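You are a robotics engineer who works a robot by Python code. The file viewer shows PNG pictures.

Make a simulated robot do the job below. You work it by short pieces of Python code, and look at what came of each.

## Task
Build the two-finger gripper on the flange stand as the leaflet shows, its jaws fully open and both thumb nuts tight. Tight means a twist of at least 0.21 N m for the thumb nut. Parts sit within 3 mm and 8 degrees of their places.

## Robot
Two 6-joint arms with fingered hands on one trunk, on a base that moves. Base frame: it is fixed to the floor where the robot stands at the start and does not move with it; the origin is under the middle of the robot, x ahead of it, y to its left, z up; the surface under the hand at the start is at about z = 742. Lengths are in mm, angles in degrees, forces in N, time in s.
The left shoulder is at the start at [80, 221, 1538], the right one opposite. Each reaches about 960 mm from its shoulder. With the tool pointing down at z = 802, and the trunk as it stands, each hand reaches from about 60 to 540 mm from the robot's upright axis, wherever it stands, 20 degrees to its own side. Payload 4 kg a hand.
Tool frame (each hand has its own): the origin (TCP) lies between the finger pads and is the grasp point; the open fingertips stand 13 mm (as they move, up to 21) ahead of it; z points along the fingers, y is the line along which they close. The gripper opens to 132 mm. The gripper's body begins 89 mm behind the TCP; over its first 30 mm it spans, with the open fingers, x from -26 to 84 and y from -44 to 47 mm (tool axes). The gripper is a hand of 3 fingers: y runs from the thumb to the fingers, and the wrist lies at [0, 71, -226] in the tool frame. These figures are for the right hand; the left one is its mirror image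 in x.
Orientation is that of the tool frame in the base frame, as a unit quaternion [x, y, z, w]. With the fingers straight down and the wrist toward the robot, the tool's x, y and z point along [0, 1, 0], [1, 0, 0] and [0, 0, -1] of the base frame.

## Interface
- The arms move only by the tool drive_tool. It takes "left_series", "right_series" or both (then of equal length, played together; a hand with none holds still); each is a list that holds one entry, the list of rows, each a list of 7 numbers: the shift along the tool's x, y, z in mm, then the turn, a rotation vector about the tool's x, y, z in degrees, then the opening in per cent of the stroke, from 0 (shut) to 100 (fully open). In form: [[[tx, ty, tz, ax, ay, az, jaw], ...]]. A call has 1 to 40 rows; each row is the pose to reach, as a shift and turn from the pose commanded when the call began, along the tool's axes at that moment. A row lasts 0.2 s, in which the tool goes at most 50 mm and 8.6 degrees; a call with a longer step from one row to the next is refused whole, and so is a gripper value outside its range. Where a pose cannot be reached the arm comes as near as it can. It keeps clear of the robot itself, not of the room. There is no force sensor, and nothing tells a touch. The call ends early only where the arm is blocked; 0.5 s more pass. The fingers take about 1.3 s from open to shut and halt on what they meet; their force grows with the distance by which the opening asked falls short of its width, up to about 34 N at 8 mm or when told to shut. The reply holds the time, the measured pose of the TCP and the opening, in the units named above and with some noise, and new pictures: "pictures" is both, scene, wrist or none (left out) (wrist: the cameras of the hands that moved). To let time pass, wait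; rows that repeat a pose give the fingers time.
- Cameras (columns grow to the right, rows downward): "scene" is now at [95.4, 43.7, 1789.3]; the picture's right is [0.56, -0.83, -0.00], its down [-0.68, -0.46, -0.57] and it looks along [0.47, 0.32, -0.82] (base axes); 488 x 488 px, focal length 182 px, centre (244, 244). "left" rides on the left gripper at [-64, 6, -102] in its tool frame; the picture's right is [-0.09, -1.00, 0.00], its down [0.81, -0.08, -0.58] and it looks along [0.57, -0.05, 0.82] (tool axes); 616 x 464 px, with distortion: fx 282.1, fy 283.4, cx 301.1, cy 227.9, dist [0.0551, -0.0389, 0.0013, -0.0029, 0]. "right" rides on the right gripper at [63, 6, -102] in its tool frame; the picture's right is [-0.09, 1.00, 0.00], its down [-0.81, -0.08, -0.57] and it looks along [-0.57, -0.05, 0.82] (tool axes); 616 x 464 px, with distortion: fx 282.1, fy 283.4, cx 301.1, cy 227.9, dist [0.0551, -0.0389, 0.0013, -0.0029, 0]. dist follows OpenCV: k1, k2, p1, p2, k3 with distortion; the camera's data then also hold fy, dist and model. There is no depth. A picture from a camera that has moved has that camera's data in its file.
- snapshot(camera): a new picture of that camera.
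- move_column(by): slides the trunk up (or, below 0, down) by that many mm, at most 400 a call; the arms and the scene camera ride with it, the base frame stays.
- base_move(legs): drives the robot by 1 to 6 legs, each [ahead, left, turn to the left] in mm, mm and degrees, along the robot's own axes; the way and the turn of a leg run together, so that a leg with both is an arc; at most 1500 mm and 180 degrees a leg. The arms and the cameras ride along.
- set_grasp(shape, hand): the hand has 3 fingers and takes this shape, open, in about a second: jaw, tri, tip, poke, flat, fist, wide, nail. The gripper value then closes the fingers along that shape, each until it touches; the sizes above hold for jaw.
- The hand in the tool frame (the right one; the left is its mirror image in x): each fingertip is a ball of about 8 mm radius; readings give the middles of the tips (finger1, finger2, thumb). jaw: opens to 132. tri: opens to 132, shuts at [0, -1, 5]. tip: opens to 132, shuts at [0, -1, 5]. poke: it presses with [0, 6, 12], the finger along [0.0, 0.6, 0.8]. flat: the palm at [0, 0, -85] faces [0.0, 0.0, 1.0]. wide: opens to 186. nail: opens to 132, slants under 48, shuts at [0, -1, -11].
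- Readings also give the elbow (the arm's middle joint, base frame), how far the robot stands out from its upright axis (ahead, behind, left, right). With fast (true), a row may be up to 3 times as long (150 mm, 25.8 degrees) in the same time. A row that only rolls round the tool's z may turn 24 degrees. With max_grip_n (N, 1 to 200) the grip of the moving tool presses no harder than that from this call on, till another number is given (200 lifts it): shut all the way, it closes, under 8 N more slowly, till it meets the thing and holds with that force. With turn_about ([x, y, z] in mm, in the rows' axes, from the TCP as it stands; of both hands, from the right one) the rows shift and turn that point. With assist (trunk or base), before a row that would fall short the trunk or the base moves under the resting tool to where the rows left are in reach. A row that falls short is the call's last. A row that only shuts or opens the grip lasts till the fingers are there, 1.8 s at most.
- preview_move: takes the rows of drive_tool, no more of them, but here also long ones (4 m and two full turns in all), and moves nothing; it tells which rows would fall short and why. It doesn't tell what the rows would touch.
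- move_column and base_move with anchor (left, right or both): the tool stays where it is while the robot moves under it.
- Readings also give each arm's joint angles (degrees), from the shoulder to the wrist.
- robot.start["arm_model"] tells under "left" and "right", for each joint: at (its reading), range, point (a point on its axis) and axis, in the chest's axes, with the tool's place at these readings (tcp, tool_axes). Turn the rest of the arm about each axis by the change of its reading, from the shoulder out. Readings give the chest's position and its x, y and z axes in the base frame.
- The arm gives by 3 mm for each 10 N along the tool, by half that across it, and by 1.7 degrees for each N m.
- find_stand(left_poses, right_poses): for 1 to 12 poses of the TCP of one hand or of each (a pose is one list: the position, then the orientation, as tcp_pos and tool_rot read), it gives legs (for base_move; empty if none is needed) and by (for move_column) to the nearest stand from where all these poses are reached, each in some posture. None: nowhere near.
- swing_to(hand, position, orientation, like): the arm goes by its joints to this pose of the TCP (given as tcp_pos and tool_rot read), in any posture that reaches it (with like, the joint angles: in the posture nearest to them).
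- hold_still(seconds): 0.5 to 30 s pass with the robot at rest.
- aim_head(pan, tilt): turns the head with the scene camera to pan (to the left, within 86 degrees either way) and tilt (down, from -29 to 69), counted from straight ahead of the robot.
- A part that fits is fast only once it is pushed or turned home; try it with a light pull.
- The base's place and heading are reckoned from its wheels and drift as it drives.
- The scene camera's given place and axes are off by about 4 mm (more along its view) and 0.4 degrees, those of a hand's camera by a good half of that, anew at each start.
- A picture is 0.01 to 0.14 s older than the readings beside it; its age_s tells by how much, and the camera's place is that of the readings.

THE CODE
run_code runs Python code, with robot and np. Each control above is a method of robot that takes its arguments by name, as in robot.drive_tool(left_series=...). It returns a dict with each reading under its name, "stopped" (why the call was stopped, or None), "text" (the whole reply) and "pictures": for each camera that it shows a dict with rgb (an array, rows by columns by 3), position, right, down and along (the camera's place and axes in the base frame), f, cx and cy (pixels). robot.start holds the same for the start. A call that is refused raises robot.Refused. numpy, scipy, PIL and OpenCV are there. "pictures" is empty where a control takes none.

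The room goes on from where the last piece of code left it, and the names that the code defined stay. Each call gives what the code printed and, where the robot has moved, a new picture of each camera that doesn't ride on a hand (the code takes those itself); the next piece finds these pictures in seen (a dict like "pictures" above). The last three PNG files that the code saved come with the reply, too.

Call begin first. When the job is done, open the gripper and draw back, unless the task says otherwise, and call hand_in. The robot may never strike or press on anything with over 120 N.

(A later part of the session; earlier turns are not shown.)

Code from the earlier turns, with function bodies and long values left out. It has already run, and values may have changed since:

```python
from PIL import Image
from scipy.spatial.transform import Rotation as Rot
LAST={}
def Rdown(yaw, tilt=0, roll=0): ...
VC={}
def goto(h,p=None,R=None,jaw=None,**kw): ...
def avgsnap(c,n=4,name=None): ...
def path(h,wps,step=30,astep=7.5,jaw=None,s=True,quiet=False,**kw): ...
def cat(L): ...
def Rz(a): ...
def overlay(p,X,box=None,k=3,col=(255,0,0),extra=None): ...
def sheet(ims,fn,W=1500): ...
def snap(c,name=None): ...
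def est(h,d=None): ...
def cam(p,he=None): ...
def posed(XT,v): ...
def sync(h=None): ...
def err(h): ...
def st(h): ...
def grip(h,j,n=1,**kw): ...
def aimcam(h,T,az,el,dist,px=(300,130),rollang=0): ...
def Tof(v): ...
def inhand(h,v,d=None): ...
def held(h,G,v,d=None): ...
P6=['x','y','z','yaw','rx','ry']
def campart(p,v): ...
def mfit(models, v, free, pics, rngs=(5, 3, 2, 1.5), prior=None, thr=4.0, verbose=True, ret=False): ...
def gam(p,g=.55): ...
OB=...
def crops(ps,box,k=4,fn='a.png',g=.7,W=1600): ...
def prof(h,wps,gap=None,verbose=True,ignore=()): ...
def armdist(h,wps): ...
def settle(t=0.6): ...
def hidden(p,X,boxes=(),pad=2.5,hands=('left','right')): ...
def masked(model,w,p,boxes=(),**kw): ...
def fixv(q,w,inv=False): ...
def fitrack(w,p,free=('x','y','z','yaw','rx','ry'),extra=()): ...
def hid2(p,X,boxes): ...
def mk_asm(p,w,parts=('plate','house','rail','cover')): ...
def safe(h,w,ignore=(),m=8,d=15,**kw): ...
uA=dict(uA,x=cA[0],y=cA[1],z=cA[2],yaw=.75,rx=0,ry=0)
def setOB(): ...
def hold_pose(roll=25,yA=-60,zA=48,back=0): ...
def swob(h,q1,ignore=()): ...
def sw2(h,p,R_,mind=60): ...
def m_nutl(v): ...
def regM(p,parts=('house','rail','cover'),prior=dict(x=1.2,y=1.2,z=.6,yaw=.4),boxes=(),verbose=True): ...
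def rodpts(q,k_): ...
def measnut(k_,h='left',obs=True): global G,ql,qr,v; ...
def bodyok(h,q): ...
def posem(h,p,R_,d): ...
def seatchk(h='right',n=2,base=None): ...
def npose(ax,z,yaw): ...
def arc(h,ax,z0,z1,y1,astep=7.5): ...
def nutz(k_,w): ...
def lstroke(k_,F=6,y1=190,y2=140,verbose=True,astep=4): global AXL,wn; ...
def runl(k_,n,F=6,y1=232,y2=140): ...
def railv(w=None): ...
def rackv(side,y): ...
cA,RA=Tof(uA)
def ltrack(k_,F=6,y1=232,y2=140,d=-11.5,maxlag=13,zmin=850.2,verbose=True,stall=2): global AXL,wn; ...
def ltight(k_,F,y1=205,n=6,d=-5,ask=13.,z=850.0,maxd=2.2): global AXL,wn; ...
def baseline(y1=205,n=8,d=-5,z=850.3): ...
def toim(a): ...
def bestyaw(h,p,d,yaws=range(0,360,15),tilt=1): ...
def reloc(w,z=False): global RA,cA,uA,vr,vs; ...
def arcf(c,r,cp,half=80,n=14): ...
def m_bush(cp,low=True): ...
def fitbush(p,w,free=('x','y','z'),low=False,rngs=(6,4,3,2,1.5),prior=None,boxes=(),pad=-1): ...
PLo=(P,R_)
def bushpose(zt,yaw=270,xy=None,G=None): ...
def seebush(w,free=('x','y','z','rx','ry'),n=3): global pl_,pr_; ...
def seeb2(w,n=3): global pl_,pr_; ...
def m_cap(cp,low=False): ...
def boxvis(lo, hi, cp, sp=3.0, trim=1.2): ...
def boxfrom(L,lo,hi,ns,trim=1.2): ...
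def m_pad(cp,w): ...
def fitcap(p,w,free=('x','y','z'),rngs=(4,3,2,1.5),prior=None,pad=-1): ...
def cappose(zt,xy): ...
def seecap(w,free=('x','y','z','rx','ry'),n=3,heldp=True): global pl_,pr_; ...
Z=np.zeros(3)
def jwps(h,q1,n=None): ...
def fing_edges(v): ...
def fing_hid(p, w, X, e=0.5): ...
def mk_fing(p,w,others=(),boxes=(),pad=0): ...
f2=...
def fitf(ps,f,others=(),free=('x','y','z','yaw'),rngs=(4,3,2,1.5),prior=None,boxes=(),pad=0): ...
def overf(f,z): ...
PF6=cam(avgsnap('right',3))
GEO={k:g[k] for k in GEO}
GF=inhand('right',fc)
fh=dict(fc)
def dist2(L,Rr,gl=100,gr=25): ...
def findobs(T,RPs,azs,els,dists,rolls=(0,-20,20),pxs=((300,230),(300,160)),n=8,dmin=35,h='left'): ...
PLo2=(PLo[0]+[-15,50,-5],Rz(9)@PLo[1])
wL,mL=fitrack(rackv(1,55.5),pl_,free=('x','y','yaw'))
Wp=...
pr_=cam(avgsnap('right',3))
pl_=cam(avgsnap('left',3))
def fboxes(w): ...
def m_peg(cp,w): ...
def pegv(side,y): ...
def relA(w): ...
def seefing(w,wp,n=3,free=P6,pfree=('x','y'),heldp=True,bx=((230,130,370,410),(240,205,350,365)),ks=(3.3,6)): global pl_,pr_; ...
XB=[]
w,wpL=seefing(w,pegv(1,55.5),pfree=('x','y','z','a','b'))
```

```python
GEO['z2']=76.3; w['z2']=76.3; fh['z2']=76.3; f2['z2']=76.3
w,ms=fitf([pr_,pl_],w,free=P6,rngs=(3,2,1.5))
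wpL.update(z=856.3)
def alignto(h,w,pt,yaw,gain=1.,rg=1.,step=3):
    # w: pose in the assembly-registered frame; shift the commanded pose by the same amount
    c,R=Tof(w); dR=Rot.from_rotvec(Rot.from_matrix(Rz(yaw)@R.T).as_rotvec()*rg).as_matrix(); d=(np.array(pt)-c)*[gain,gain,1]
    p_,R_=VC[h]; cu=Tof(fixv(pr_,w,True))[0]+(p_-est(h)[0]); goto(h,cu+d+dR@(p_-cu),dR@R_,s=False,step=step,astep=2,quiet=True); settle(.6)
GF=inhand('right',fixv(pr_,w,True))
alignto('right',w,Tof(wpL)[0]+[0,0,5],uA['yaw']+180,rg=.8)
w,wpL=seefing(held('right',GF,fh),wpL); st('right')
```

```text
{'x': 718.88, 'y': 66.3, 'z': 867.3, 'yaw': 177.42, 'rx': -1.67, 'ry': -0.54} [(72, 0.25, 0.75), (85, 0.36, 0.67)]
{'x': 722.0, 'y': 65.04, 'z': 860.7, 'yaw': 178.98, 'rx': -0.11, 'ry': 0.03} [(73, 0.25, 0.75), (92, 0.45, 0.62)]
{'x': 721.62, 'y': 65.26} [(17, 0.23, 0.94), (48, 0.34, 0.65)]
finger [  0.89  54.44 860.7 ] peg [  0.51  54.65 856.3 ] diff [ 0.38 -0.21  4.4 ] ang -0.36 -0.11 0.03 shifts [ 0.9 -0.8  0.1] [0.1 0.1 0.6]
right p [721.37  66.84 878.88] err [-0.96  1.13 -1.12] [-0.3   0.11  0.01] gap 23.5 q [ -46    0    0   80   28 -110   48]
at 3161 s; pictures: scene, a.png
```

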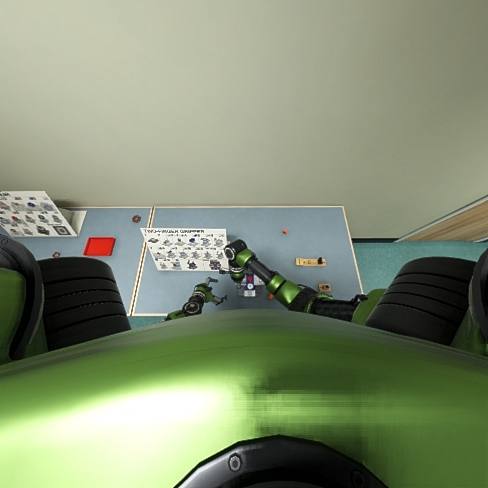

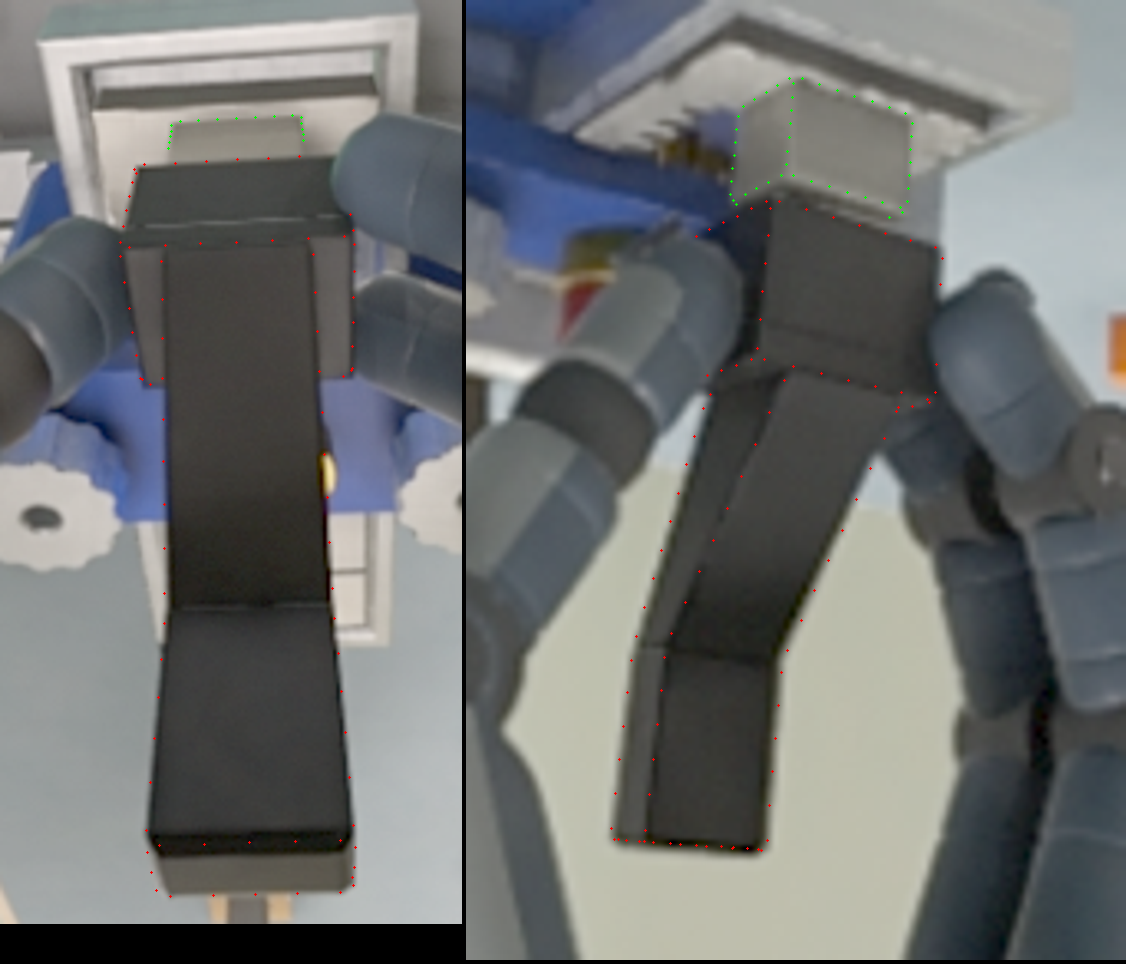

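```python
def tiltA(h='left',boxes=()):
    p=cam(snap(h)); m0=mk_asm(p,uA); X=posed(m0(uA),uA)[0]; keep=~hid2(p,X,boxes) if len(boxes) else np.ones(len(X),bool)
    def m(v): A,T=m0(v); return A[keep],T[keep]
    w=mfit([m],uA,P6,[p],rngs=(3,2,1.5),prior=dict(x=2,y=1,z=1),thr=3,verbose=False); return np.array([w['rx'],w['ry']])
def lower(h,total,dz,dxy=(0,0),lim=1.9,tl=.7,obs='left',boxf=lambda:()):
    t0=tiltA(obs,boxf()); e0=err(h)[0]; p,R=VC[h]; p=p.copy(); p[:2]+=dxy; z0=p[2]; n=int(np.ceil(total/dz-1e-6))
    for i in range(1,n+1):
        p[2]=z0-min(total,i*dz); goto(h,p.copy(),R,s=False,quiet=True,step=max(1.,dz/2)); settle(.5); e,a=err(h); t=tiltA(obs,boxf())-t0
        print('down',round(z0-p[2],1),'err',(e-e0).round(1),a.round(1),LAST[h+'_finger_gap'],'tilt',t.round(2))
        if e[2]-e0[2]>lim or np.abs(t).max()>tl: return False
    return True
ok=lower('right',10,1.7,dxy=(-.3,.1),boxf=lambda:fboxes(held('right',GF,fh)))
w,_=seefing(held('right',GF,fh),wpL,pfree=())
```

```text
down 1.7 err [ 0.8 -0.6  0.1] [-0.3  0.1 -0. ] 23.5 tilt [-0.02 -0.  ]
down 3.4 err [ 0.9 -0.7  0.1] [-0.4  0.1  0.1] 23.5 tilt [-0.04  0.04]
down 5.1 err [ 0.4 -1.1  0.1] [-0.4  0.1 -0.1] 23.5 tilt [-0.04  0.1 ]
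down 6.8 err [ 0.4 -0.7  0.2] [-0.3  0.1 -0.1] 21.8 tilt [-0.06  0.05]
down 8.5 err [ 0.4 -0.9  0.3] [-0.4  0.1  0. ] 21.8 tilt [-0.05  0.03]
down 10.0 err [ 0.5 -0.5  0.7] [-0.3  0.1  0. ] 22.0 tilt [-0.05  0.05]
{'x': 721.48, 'y': 65.39, 'z': 851.18, 'yaw': 178.25, 'rx': -3.38, 'ry': -2.1} [(71, 0.24, 0.7), (80, 0.38, 0.68)]
finger [  0.37  54.79 851.18] peg [  0.51  54.65 856.3 ] diff [-0.14  0.14 -5.12] ang -1.09 -3.38 -2.1 shifts [ 0.8 -0.8  0. ] [0.1 0.  0.6]
at 3168 s; pictures: scene, a.png
```

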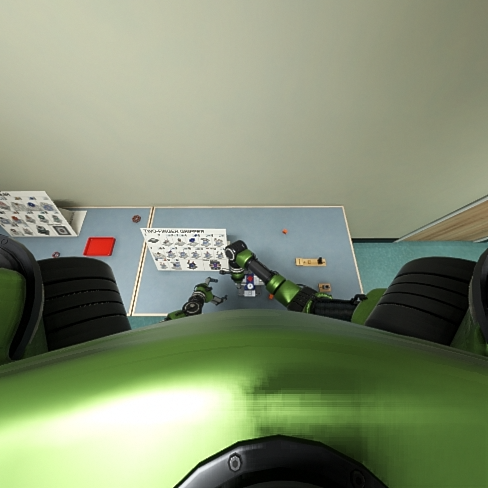

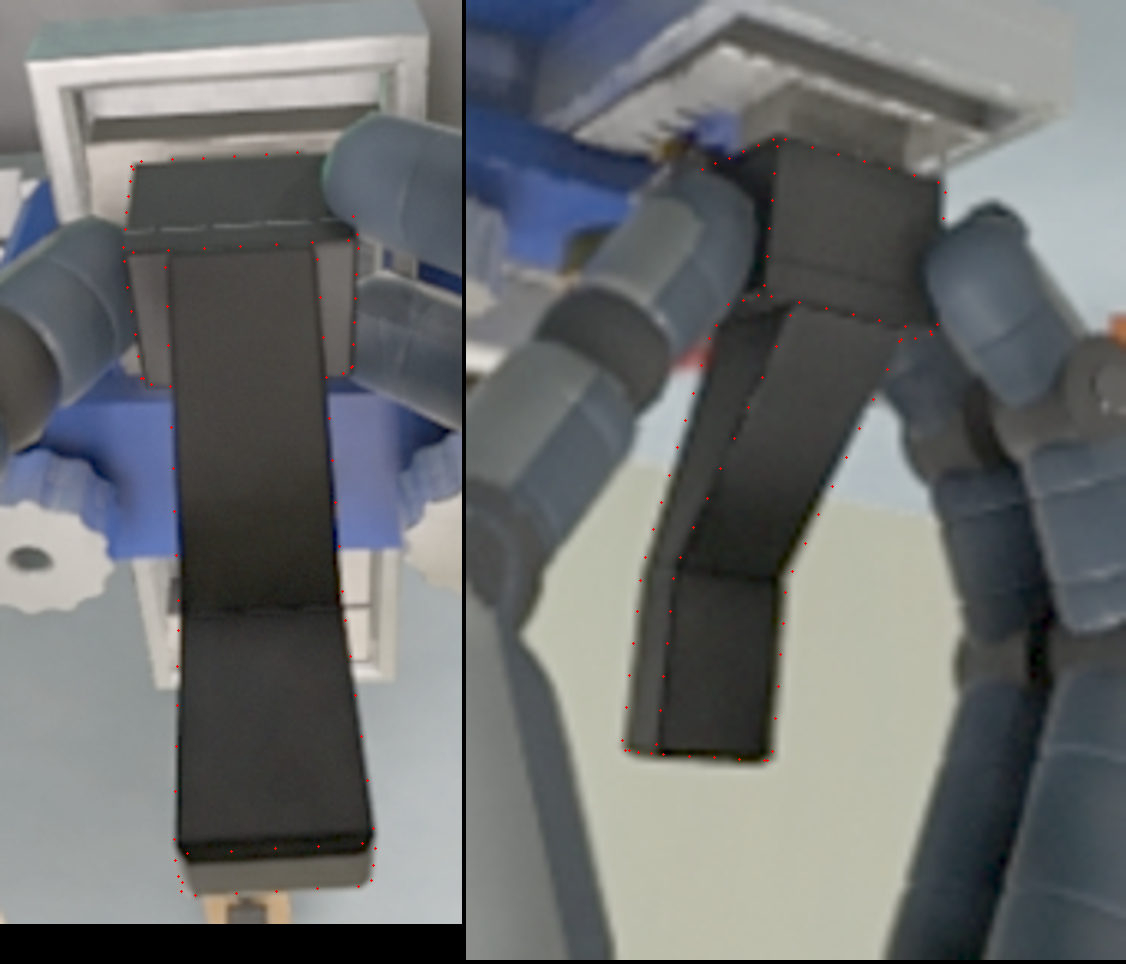

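```python
ok=lower('right',10,1.7,dxy=(0,0),lim=1.6,boxf=lambda:fboxes(held('right',GF,fh)))
w,_=seefing(held('right',GF,fh),wpL,pfree=())
```

```text
down 1.7 err [-0.1 -0.3 -0.5] [-0.4  0.2  0. ] 22.0 tilt [-0.01  0.02]
down 3.4 err [-0.5  0.  -0.6] [-0.3  0.1  0. ] 22.0 tilt [ 0.05 -0.04]
down 5.1 err [-1.5 -1.5 -1.3] [-0.4  0.1 -0. ] 21.3 tilt [ 0.03 -0.03]
down 6.8 err [-1.8 -1.4 -1.1] [-0.4  0.2  0.1] 21.3 tilt [ 0.03 -0.01]
down 8.5 err [-1.  -1.6 -0.5] [-0.5  0.1 -0. ] 21.4 tilt [-0.05  0.08]
down 10.0 err [-0.6 -0.7  0.1] [-0.4  0.1  0. ] 20.9 tilt [-0.    0.12]
{'x': 721.24, 'y': 63.62, 'z': 842.23, 'yaw': 177.93, 'rx': 0.2, 'ry': -0.05} [(70, 0.2, 0.74), (82, 0.33, 0.78)]
finger [  0.14  53.01 842.23] peg [  0.51  54.65 856.3 ] diff [ -0.38  -1.64 -14.07] ang -1.41 0.2 -0.05 shifts [ 0.4 -0.6  0. ] [ 0.4 -0.8  1.1]
at 3176 s; pictures: scene, a.png
```

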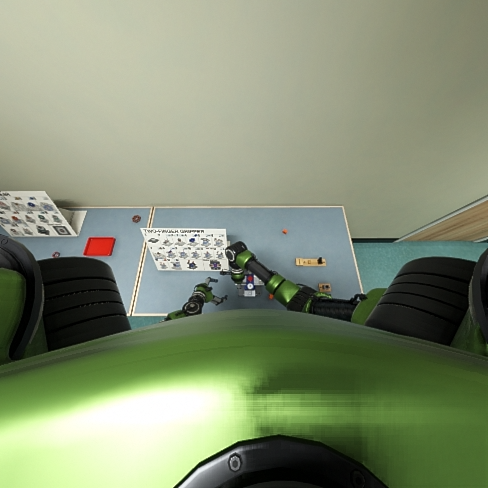

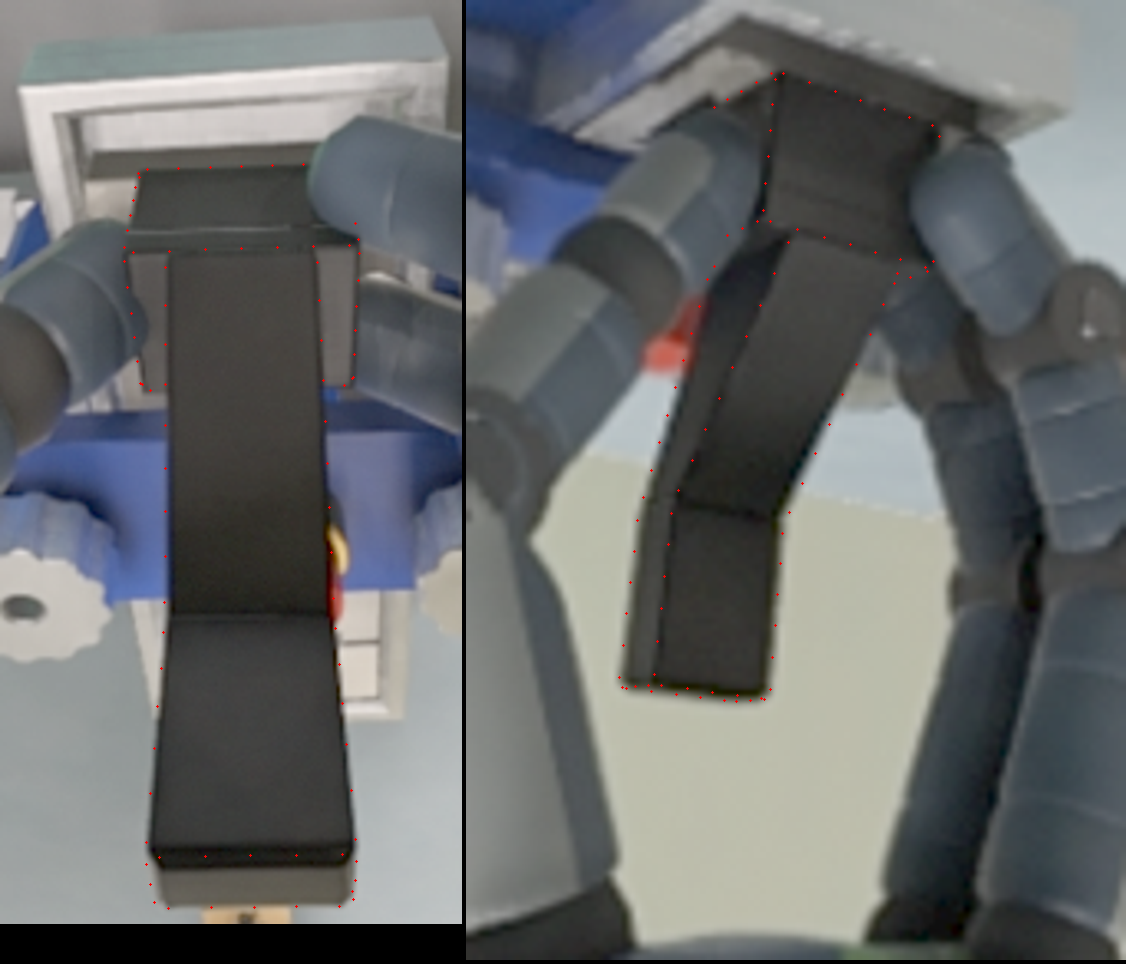

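```python
p_,R_=VC['right']; grip('right',50/1.32); settle(.5); goto('right',p_+[0,0,24],R_,s=False,step=4); settle(.5)
fL,_=seefing(w,wpL,pfree=(),heldp=False,bx=((230,100,370,380),(240,195,350,355)))
```

```text
right p [720.56  64.57 882.16] err [-1.47 -1.24 -1.83] [-0.47  0.15  0.01] gap 50.1 q [ -46    0    0   81   28 -110   48]
{'x': 721.33, 'y': 63.61, 'z': 842.4, 'yaw': 177.8, 'rx': 0.01, 'ry': 0.06} [(80, 0.19, 0.89), (99, 0.36, 0.69)]
finger [  0.23  53.   842.4 ] peg [  0.51  54.65 856.3 ] diff [ -0.29  -1.65 -13.9 ] ang -1.55 0.01 0.06 shifts [ 0.7 -0.5  0.1] [ 0.2 -0.1  0.5]
at 3180 s; pictures: scene, a.png
```

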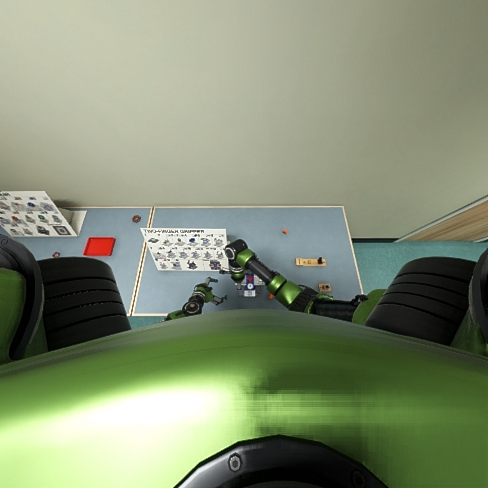

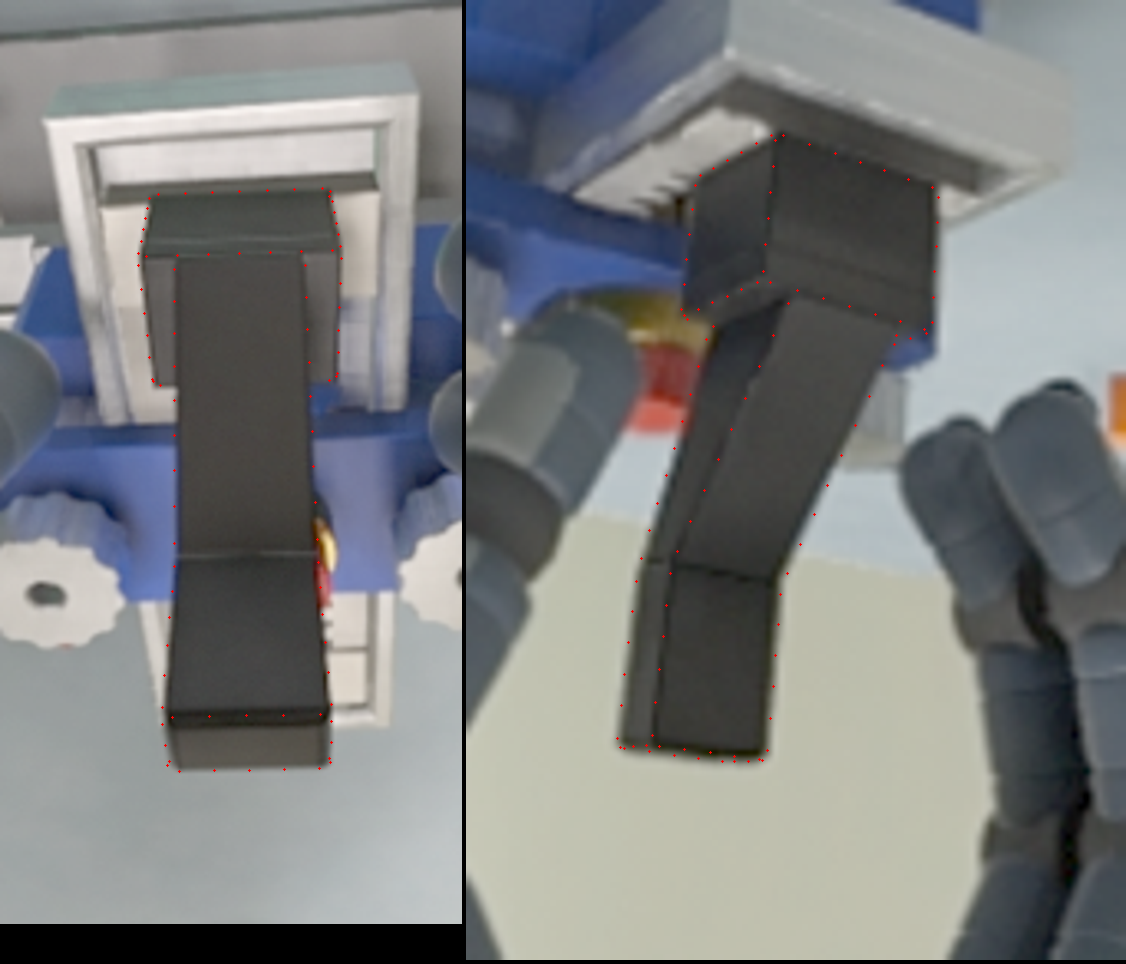

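```python
p_,R_=est('right')
path('right',[(np.array([p_[0],p_[1],893.]),R_),(np.array([p_[0],p_[1]-10,900.]),Rdown(0,-3)),(np.array([p_[0]+3,-25,902.]),Rdown(0,-6))],step=12)
def setFOB(nm,f):
    c,R=Tof(f); s_=np.sign(R[1,1]); ys=sorted([c[1]+s_*13,c[1]+s_*24]); OB[nm]=(c[0]-9,c[0]+9,ys[0],ys[1],c[2]+77); ys=sorted([c[1]-s_*11,c[1]+s_*18]); OB[nm+'b']=(c[0]-14,c[0]+14,ys[0],ys[1],c[2]+38)
setFOB('fL',fL)
Rp=Rdown(180+f2['yaw'],1)
safe('right',[(np.array([760,-90,920.]),Rdown(320,-6)),(np.array([830,-260,910.]),Rdown(250,-3)),(np.array([843,-400,890.]),Rdown(190,1)),(overf(f2,865),Rp)],step=25,astep=6); settle(.5)
PF3=cam(avgsnap('right',3)); f2,ms=fitf([PF3],dict(f2,z=747.2),free=('x','y','yaw')); print(inhand('right',f2)[0])
sync('right'); goto('right',overf(f2,830),Rp,s=False,step=10); settle(.5); PF4=cam(avgsnap('right',3))
f2,ms=fitf([PF3,PF4],f2,prior=dict(z=.7)); off=inhand('right',f2)[0]; print(off)
sync('right'); goto('right',overf(f2,790),Rp,s=False,step=8); settle(.5); PF5=cam(avgsnap('right',3))
f2,ms=fitf([PF3,PF4,PF5],f2); off=inhand('right',f2)[0]; print(off)
sheet([overlay(gam(q,.5),posed(m(f2),f2)[0],k=3.5,box=(190,60,430,400)) for q,m in zip([PF4,PF5],ms[1:])],'a.png',1900)
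```

```text
right p [723.52 -26.04 901.81] err [-0.42 -1.04 -0.19] [ 0.06 -0.07 -0.05] gap 50.1 q [ -36  -14    0   99   21 -112   39]
margin 3.7 leaflet 165 obst 30 j6 52 q [ 43.  -7.   0.  85.  36. -52. 119.]
armdist 129
right p [ 844.4  -407.55  865.29] err [1.29 2.23 0.29] [0.41 0.05 0.06] gap 50.1 q [ 44  -7   0  85  36 -52 119]
{'x': 843.74, 'y': -410.27, 'yaw': -0.03} [(89, 0.22, 0.82)]
[  3.57   2.71 118.07]
right p [ 844.48 -411.1   829.98] err [ 1.13 -0.83 -0.02] [-0.07  0.05  0.06] gap 50.1 q [ 44  -5   0  76  39 -47 114]
{'x': 844.14, 'y': -410.48, 'z': 745.79, 'yaw': -0.07} [(88, 0.62, 0.45), (90, 0.43, 0.66)]
[-0.94  1.7  84.21]
right p [ 841.99 -409.66  788.75] err [-1.77  0.83 -1.25] [-0.12  0.07  0.1 ] gap 50.1 q [ 44  -2   0  65  45 -41 106]
{'x': 843.94, 'y': -409.89, 'z': 744.51, 'yaw': 0.1} [(90, 0.25, 0.89), (90, 0.76, 0.36), (100, 0.21, 0.9)]
[ 0.18 -1.23 44.26]
at 3195 s; pictures: scene, a.png
```

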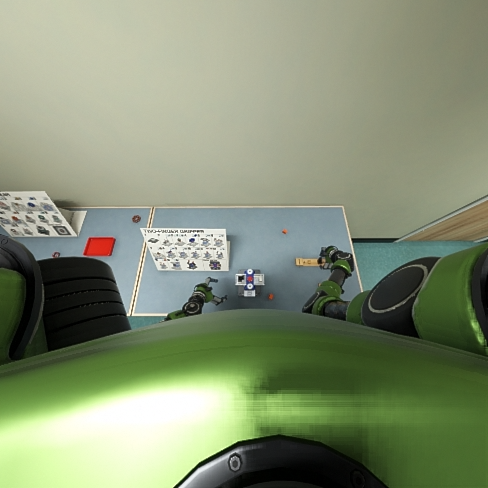

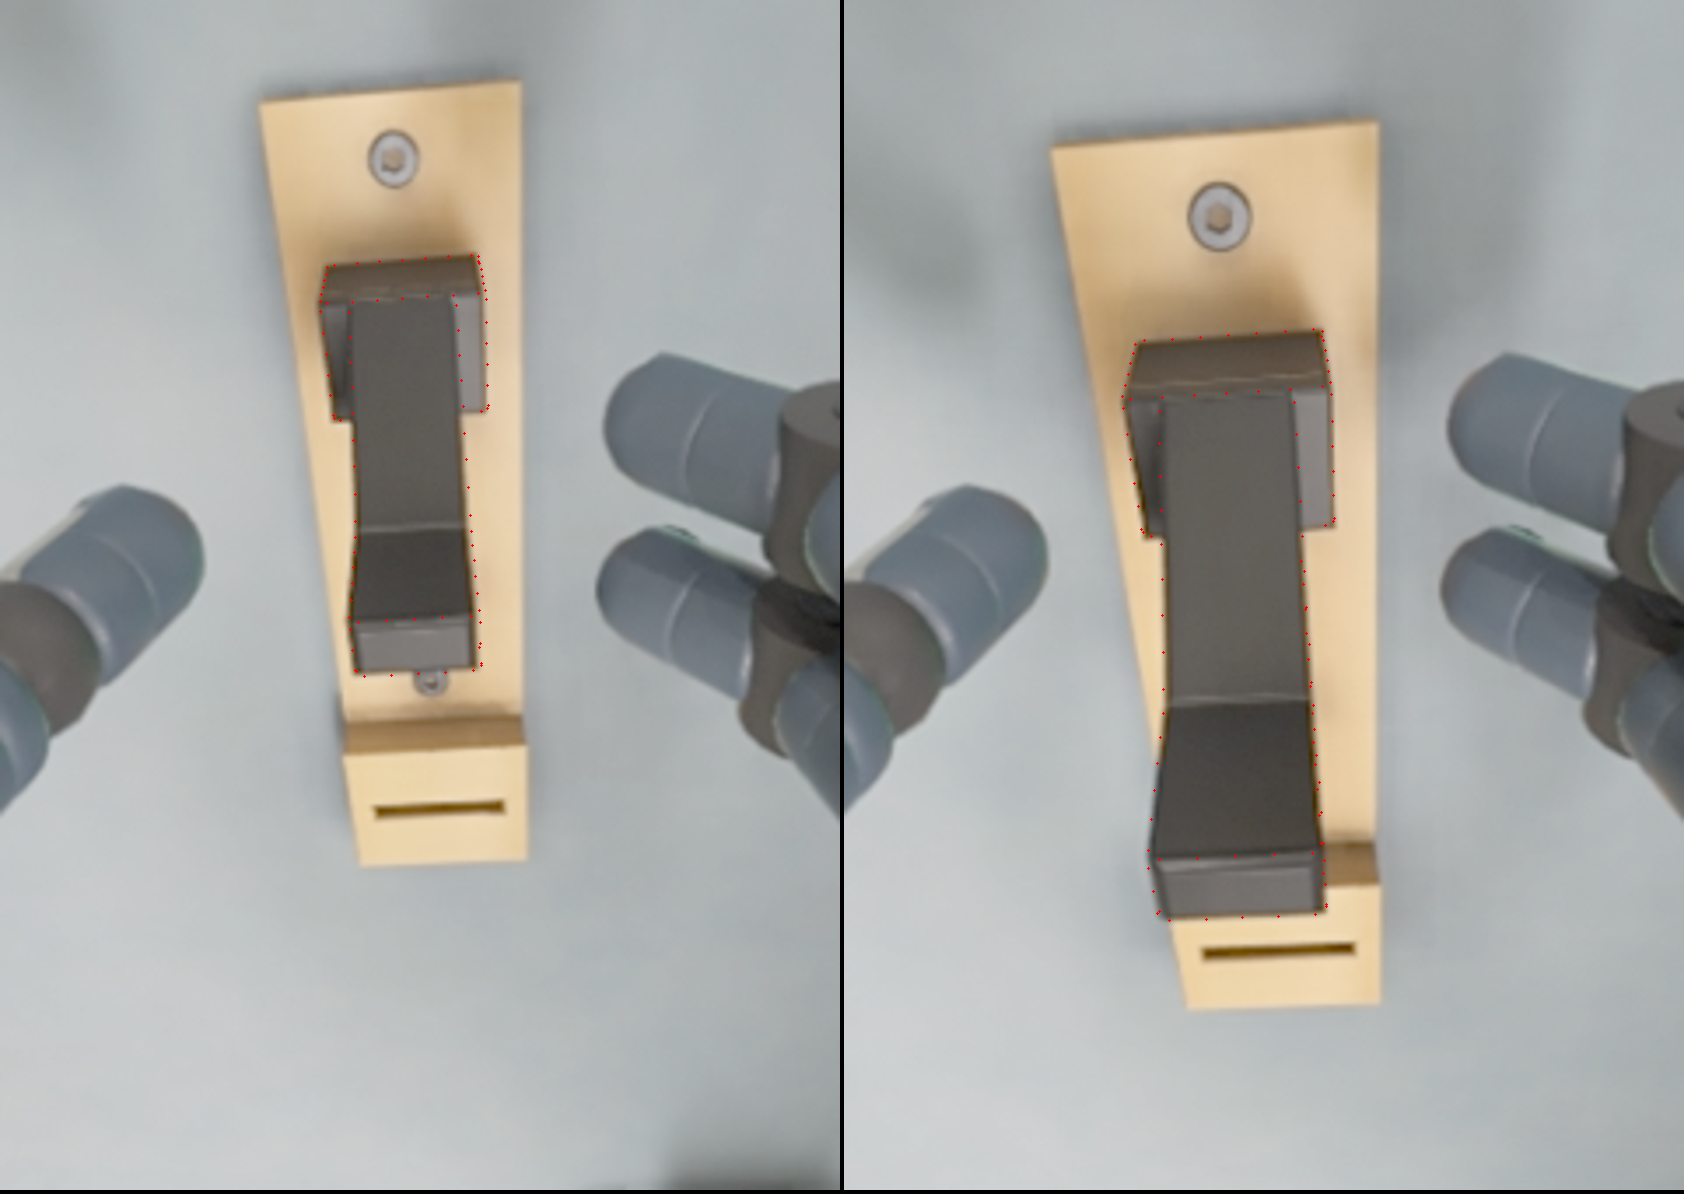

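```python
ref6=PF6; f2['z']=746.5
f2,_=fitf([PF5],f2,free=('x','y','yaw'))
e=err('right')[0]; Rp=Rdown(180,1); goto('right',overf(f2,766)-e*[.6,.6,.7],Rp,s=False,step=5); settle(.5); PF6=cam(avgsnap('right',3))
g=dict(f2)
for it in range(2):
    g=mfit([mk_fing(q,g) for q in (PF4,PF5,PF6)],g,['x','y','z','yaw','t0','t1','z1','z2','hb','by','bx','ax'],[PF4,PF5,PF6],rngs=(2.5,1.5),thr=3,prior=dict(t0=1,t1=1,z1=1,z2=1,hb=1,by=.5,z=1))
print(inhand('right',g)[0])
sheet(crops([ref6,PF6],(190,120,430,440),3,fn=None,g=.5),'a.png',1900)
```

```text
{'x': 843.86, 'y': -410.52, 'yaw': 0.02} [(93, 0.31, 0.82)]
right p [ 842.69 -409.81  765.69] err [-1.84  1.21 -1.18] [-0.07 -0.27  0.08] gap 50.1 q [ 44   1   0  58  50 -37 101]
{'x': 843.92, 'y': -410.56, 'z': 746.33, 'yaw': 0.03, 't0': 14.11, 't1': 23.18, 'z1': 53.27, 'z2': 76.02, 'hb': 21.07, 'by': 10.48, 'bx': 13.63, 'ax': 8.69} [(90, 0.64, 0.48), (96, 0.27, 0.78), (92, 0.24, 0.87)]
{'x': 843.94, 'y': -410.31, 'z': 745.89, 'yaw': 0.06, 't0': 13.84, 't1': 23.4, 'z1': 53.14, 'z2': 75.72, 'hb': 21.08, 'by': 10.52, 'bx': 13.68, 'ax': 8.7} [(90, 0.67, 0.41), (100, 0.27, 0.84), (100, 0.22, 0.85)]
[ 0.53 -0.55 19.91]
at 3197 s; pictures: scene, a.png
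```

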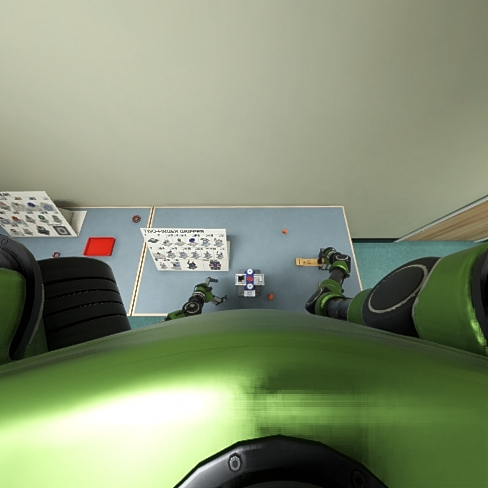

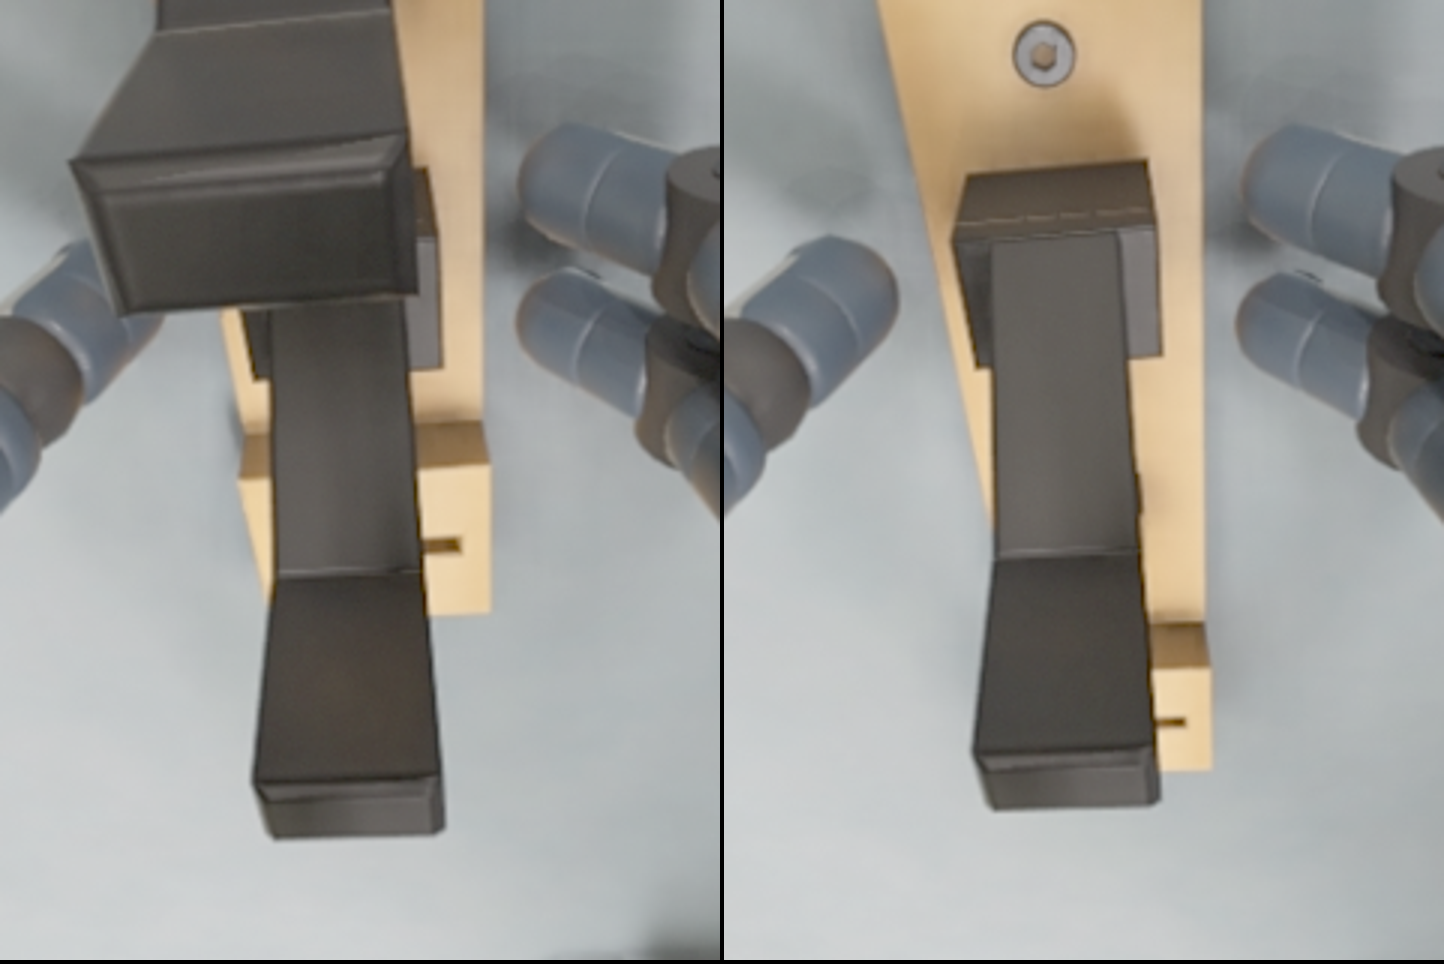

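```python
GEO={k:(g[k]+GEO[k])/2 for k in GEO}; f2=dict(g,**GEO)
p_,R_=VC['right']; goto('right',p_+[0,-.2,-1.9],R_,s=False,step=2); settle(.5)
PF6=cam(avgsnap('right',3)); fa,_=fitf([PF6],f2,free=('x','y','yaw')); off=inhand('right',fa)[0]; print(off); assert abs(off[0])<1.5
print(grip('right',17/1.32,max_grip_n=6)); settle(.6); st('right'); G=inhand('right',fa)
p_,R_=VC['right']; goto('right',p_+[0,0,4],R_,s=False,step=2,quiet=True); goto('right',p_+[0,0,20],R_,s=False,step=3); settle(1); a1=avgsnap('right',2); settle(6)
a2=cam(avgsnap('right',3)); fc,mc=fitf([a2],held('right',G,fa),free=P6,prior=dict(rx=1.5,ry=1.5,z=.3,y=.7)); GF=inhand('right',fc); fh=dict(fc); print(GF[0],LAST['right_finger_gap'],LAST['right_fingertips'])
sheet(crops([a1],(190,120,430,440),3,fn=None,g=.5)+[overlay(gam(a2,.5),posed(mc[0](fc),fc)[0],k=3,box=(190,120,430,440))],'a.png',1900)
```

```text
right p [ 843.86 -410.95  765.07] err [-0.67  0.27  0.1 ] [-0.16 -0.33  0.09] gap 50.1 q [ 44   1   0  57  50 -37 101]
{'x': 844.15, 'y': -411.17, 'yaw': 0.02} [(96, 0.24, 0.85)]
[ 0.33 -0.1  18.72]
(25.9, array([[ 12.1,  19.7,   5.4],
       [-12.8,  20.8,   4.8],
       [ -0.1, -21.2,   3.7]]))
right p [ 843.68 -410.8   764.56] err [-0.85  0.42 -0.41] [-0.17 -0.33  0.05] gap 25.8 q [ 44   1   0  57  50 -37 100]
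right p [ 844.38 -411.27  784.12] err [-0.15 -0.05 -0.86] [-0.16 -0.38  0.08] gap 25.3 q [ 44  -1   0  64  46 -40 106]
{'x': 844.24, 'y': -409.83, 'z': 765.02, 'yaw': 0.34, 'rx': 0.25, 'ry': -0.25} [(96, 0.24, 0.75)]
[ 0.03  0.13 18.94] 25.3 [[12.2, 20.2, 4.6], [-12.2, 20.3, 4.4], [-0.4, -21.1, 4.2]]
at 3209 s; pictures: scene, a.png
```

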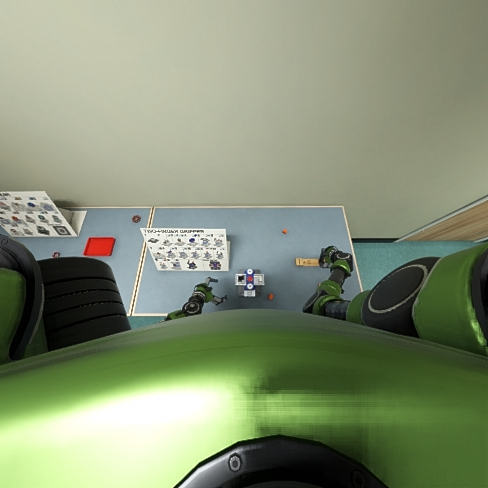

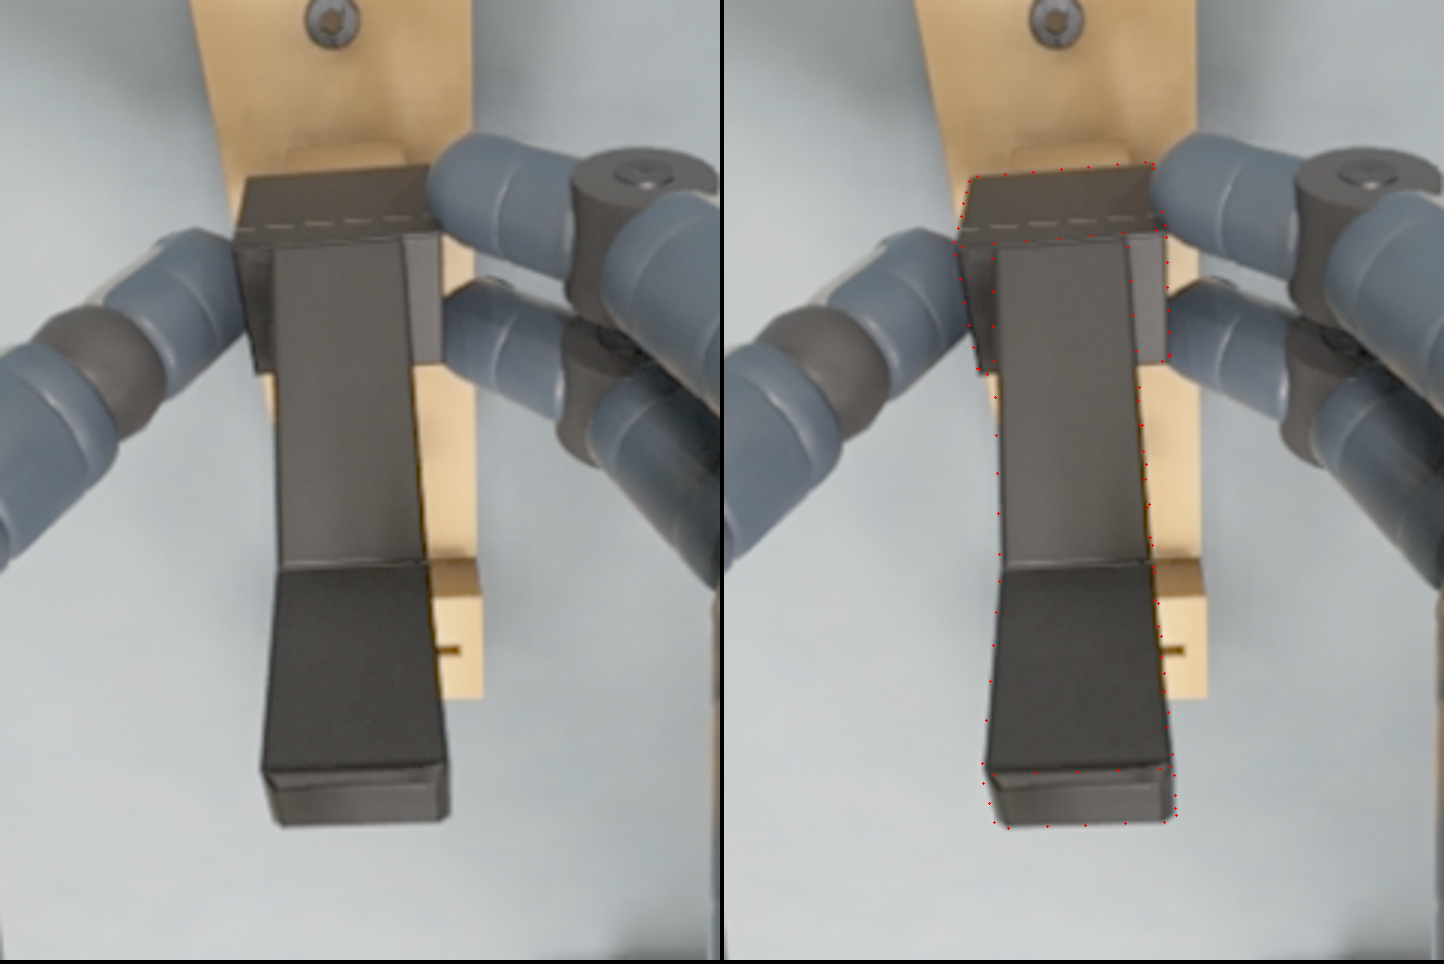

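```python
del OB['f2'],OB['f2b']
Wp=[(np.array([843,-400,840.]),Rdown(180,1)),(np.array([835,-300,850.]),Rdown(240,-5)),(np.array([825,-250,850.]),Rdown(300,-12)),(np.array([815,-220,850.]),Rdown(0,-16)),(np.array([805,-200,850.]),Rdown(60,-16)),(np.array([780,-170,865.]),Rdown(120,-8)),(np.array([735,-120,895.]),Rdown(160,0)),(np.array([720,-60,895.]),Rdown(180,1)),(np.array([720,-43,888.]),Rdown(180,1))]
print(prof('right',Wp,ignore=('holder',)),armdist('right',Wp))
RPs=[(np.array(P,float),Rdown(180,1),posem('right',np.array(P,float),Rdown(180,1),Z)[1]) for P in ((720,-43,859),(720,-43,895))]
res=findobs(np.array([720,-43,865.]),RPs,(115,125,135,145),(18,25,32),(220,250,280),n=0)
res=[x for x in res if x[5][5]<-20]
for x in res[:14]: print(x[0],x[1],x[2],x[3].round(),x[5].round())
```

```text
margin 13.5 leaflet 181 obst 20 j6 41 q [ -54.  -27.    0.  104.  -39.  -57. -109.]
54.19775836879319 145.70704789141803
32 38 (125, 32, 250, -20, (300, 230)) [652.  49. 929.] [-67. -34.   0. 114. -28. -74. -52.]
28 45 (125, 25, 250, -20, (300, 230)) [648.  55. 914.] [-71. -38.   0. 111. -33. -64. -41.]
27 54 (125, 18, 250, -20, (300, 230)) [645.  59. 899.] [-76. -39.   0. 106. -41. -57. -27.]
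26 41 (115, 32, 250, 0, (300, 160)) [679.  49. 954.] [-75. -40.   0. 114. -54. -59. -44.]
25 39 (125, 25, 250, -20, (300, 160)) [663.  54. 939.] [-81. -41.   0. 111. -45. -63. -17.]
24 49 (115, 25, 250, 0, (300, 160)) [675.  59. 941.] [-79. -42.   0. 109. -63. -55. -27.]
24 43 (115, 25, 250, -20, (300, 160)) [681.  62. 939.] [-50. -42.   0. 112. -35. -37. -53.]
27 56 (115, 32, 280, -20, (300, 230)) [658.  83. 945.] [-52. -39.   0. 119. -24. -62. -76.]
27 46 (125, 32, 280, -20, (300, 230)) [638.  70. 945.] [-70. -39.   0. 119. -29. -75. -50.]
26 63 (115, 32, 280, 0, (300, 230)) [660.  84. 944.] [-74. -40.   0. 117. -45. -68. -61.]
24 70 (125, 25, 280, -20, (300, 230)) [633.  77. 927.] [-75. -42.   0. 115. -34. -66. -37.]
23 85 (115, 25, 280, 0, (300, 230)) [657.  92. 927.] [-78. -43.   0. 113. -51. -61. -46.]
23 77 (115, 25, 280, -20, (300, 230)) [655.  90. 927.] [-47. -43.   0. 115. -24. -47. -75.]
23 38 (135, 32, 280, -20, (300, 230)) [619.  54. 945.] [-84. -36.   0. 118. -28. -88. -29.]
at 3209 s; pictures: none, as the robot has not moved
```

```python
P,R_=aimcam('left',np.array([720,-43,865.]),115,25,285,(300,230),-5); PLo3=(P,R_); safe('left',[PLo3])
safe('right',Wp,ignore=('holder',),step=20,astep=6,d=30); settle(.8)
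XB=fboxes(fL)
w,wpR=seefing(held('right',GF,fh),dict(pegv(-1,54.5),z=856.3,a=9.9,b=7.4),pfree=('x','y'),bx=((230,130,370,410),(245,195,345,335)),ks=(3.3,6.5))
```

```text
margin 19.1 leaflet 130 obst 46 j6 42 q [-70. -44.   0. 114. -46. -56. -51.]
armdist 269
left p [653.42  93.64 931.  ] err [-0.97 -1.88  2.16] [ 0.02 -0.19 -0.07] gap 73.4 q [-75 -44   0 115 -47 -60 -48]
margin 13.5 leaflet 181 obst 20 j6 41 q [ -54.  -27.    0.  104.  -39.  -57. -109.]
armdist 85
right p [722.14 -43.28 887.75] err [ 2.14 -0.28 -0.25] [-0.11  0.24 -0.28] gap 26.2 q [ -54  -28    0  105  -39  -58 -109]
{'x': 722.12, 'y': -43.98, 'z': 868.2, 'yaw': -3.27, 'rx': -1.3, 'ry': -0.83} [(60, 0.58, 0.52), (76, 0.53, 0.54)]
{'x': 719.75, 'y': -44.64} [(28, 0.19, 0.93), (50, 0.38, 0.56)]
finger [  2.26 -54.58 868.2 ] peg [ -0.11 -55.26 856.3 ] diff [ 2.37  0.66 11.9 ] ang -2.61 -1.3 -0.83 shifts [-0.5 -0.7 -0.3] [0.1 0.1 0.4]
at 3226 s; pictures: scene, a.png
```

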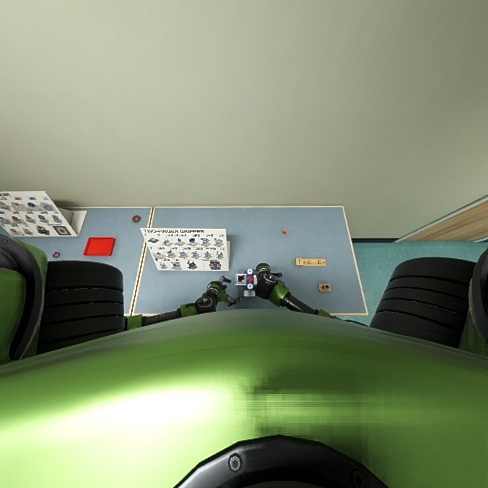

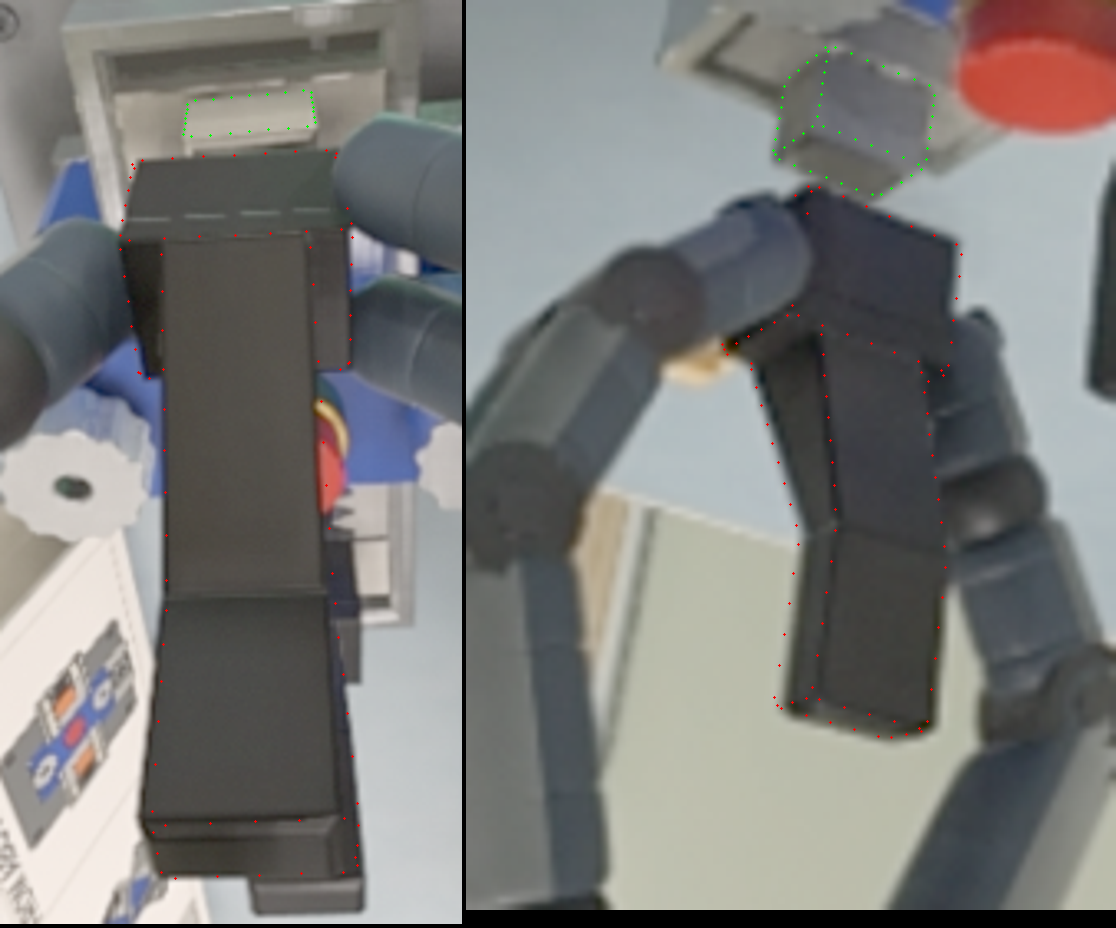

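```python
_mk_fing=mk_fing
def behind(p,X,boxes,far=200):
    o=np.array(p['position']); D=X-o; D/=np.linalg.norm(D,axis=1)[:,None]; return hid2(p,X+D*far,[(w_,np.array(lo)-1,np.array(hi)+1) for w_,lo,hi in boxes])&~hidden(p,X+D*far,())
BG=[]
def mk_fing(p,w,others=(),boxes=(),pad=0):
    X=posed(fing_edges(w),w)[0]; hid=fing_hid(p,w,X,.25)|hidden(p,X,boxes,pad=pad)
    for o in others: hid|=fing_hid(p,o,X,-1)
    if len(BG):
        Xl=fing_edges(w)[0]; hid|=behind(p,X,BG)&(Xl[:,2]>w['hb']+1)
    keep=~hid
    def m(v): A,T=fing_edges(v); return A[keep],T[keep]
    return m
BG=fboxes(fL)
best=None
for ry in (0,1.5,3):
    w1,ms=fitf([pr_,pl_],dict(w,yaw=-.5,ry=ry,rx=0),free=P6,rngs=(4,3,2,1.5))
w1,ms=fitf([pr_,pl_],w1,free=P6,rngs=(3,2,1.5))
sheet([overlay(gam(q,.5),posed(m(w1),w1)[0],k=k,box=b) for q,m,k,b in zip([pr_,pl_],ms,(3.3,6.5),((230,130,370,410),(245,195,345,335)))],'a.png',1900)
```

```text
{'x': 721.4, 'y': -43.96, 'z': 868.35, 'yaw': -1.12, 'rx': -1.11, 'ry': 1.25} [(65, 0.28, 0.69), (79, 0.45, 0.68)]
{'x': 721.39, 'y': -43.95, 'z': 868.36, 'yaw': -1.08, 'rx': -1.08, 'ry': 1.28} [(65, 0.31, 0.71), (79, 0.44, 0.7)]
{'x': 721.29, 'y': -43.51, 'z': 867.99, 'yaw': 0.21, 'rx': 0.1, 'ry': 2.2} [(64, 0.54, 0.53), (79, 0.31, 0.84)]
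{'x': 721.39, 'y': -43.95, 'z': 868.36, 'yaw': -1.11, 'rx': -1.07, 'ry': 1.27} [(65, 0.3, 0.71), (79, 0.44, 0.71)]
at 3226 s; pictures: a.png
```

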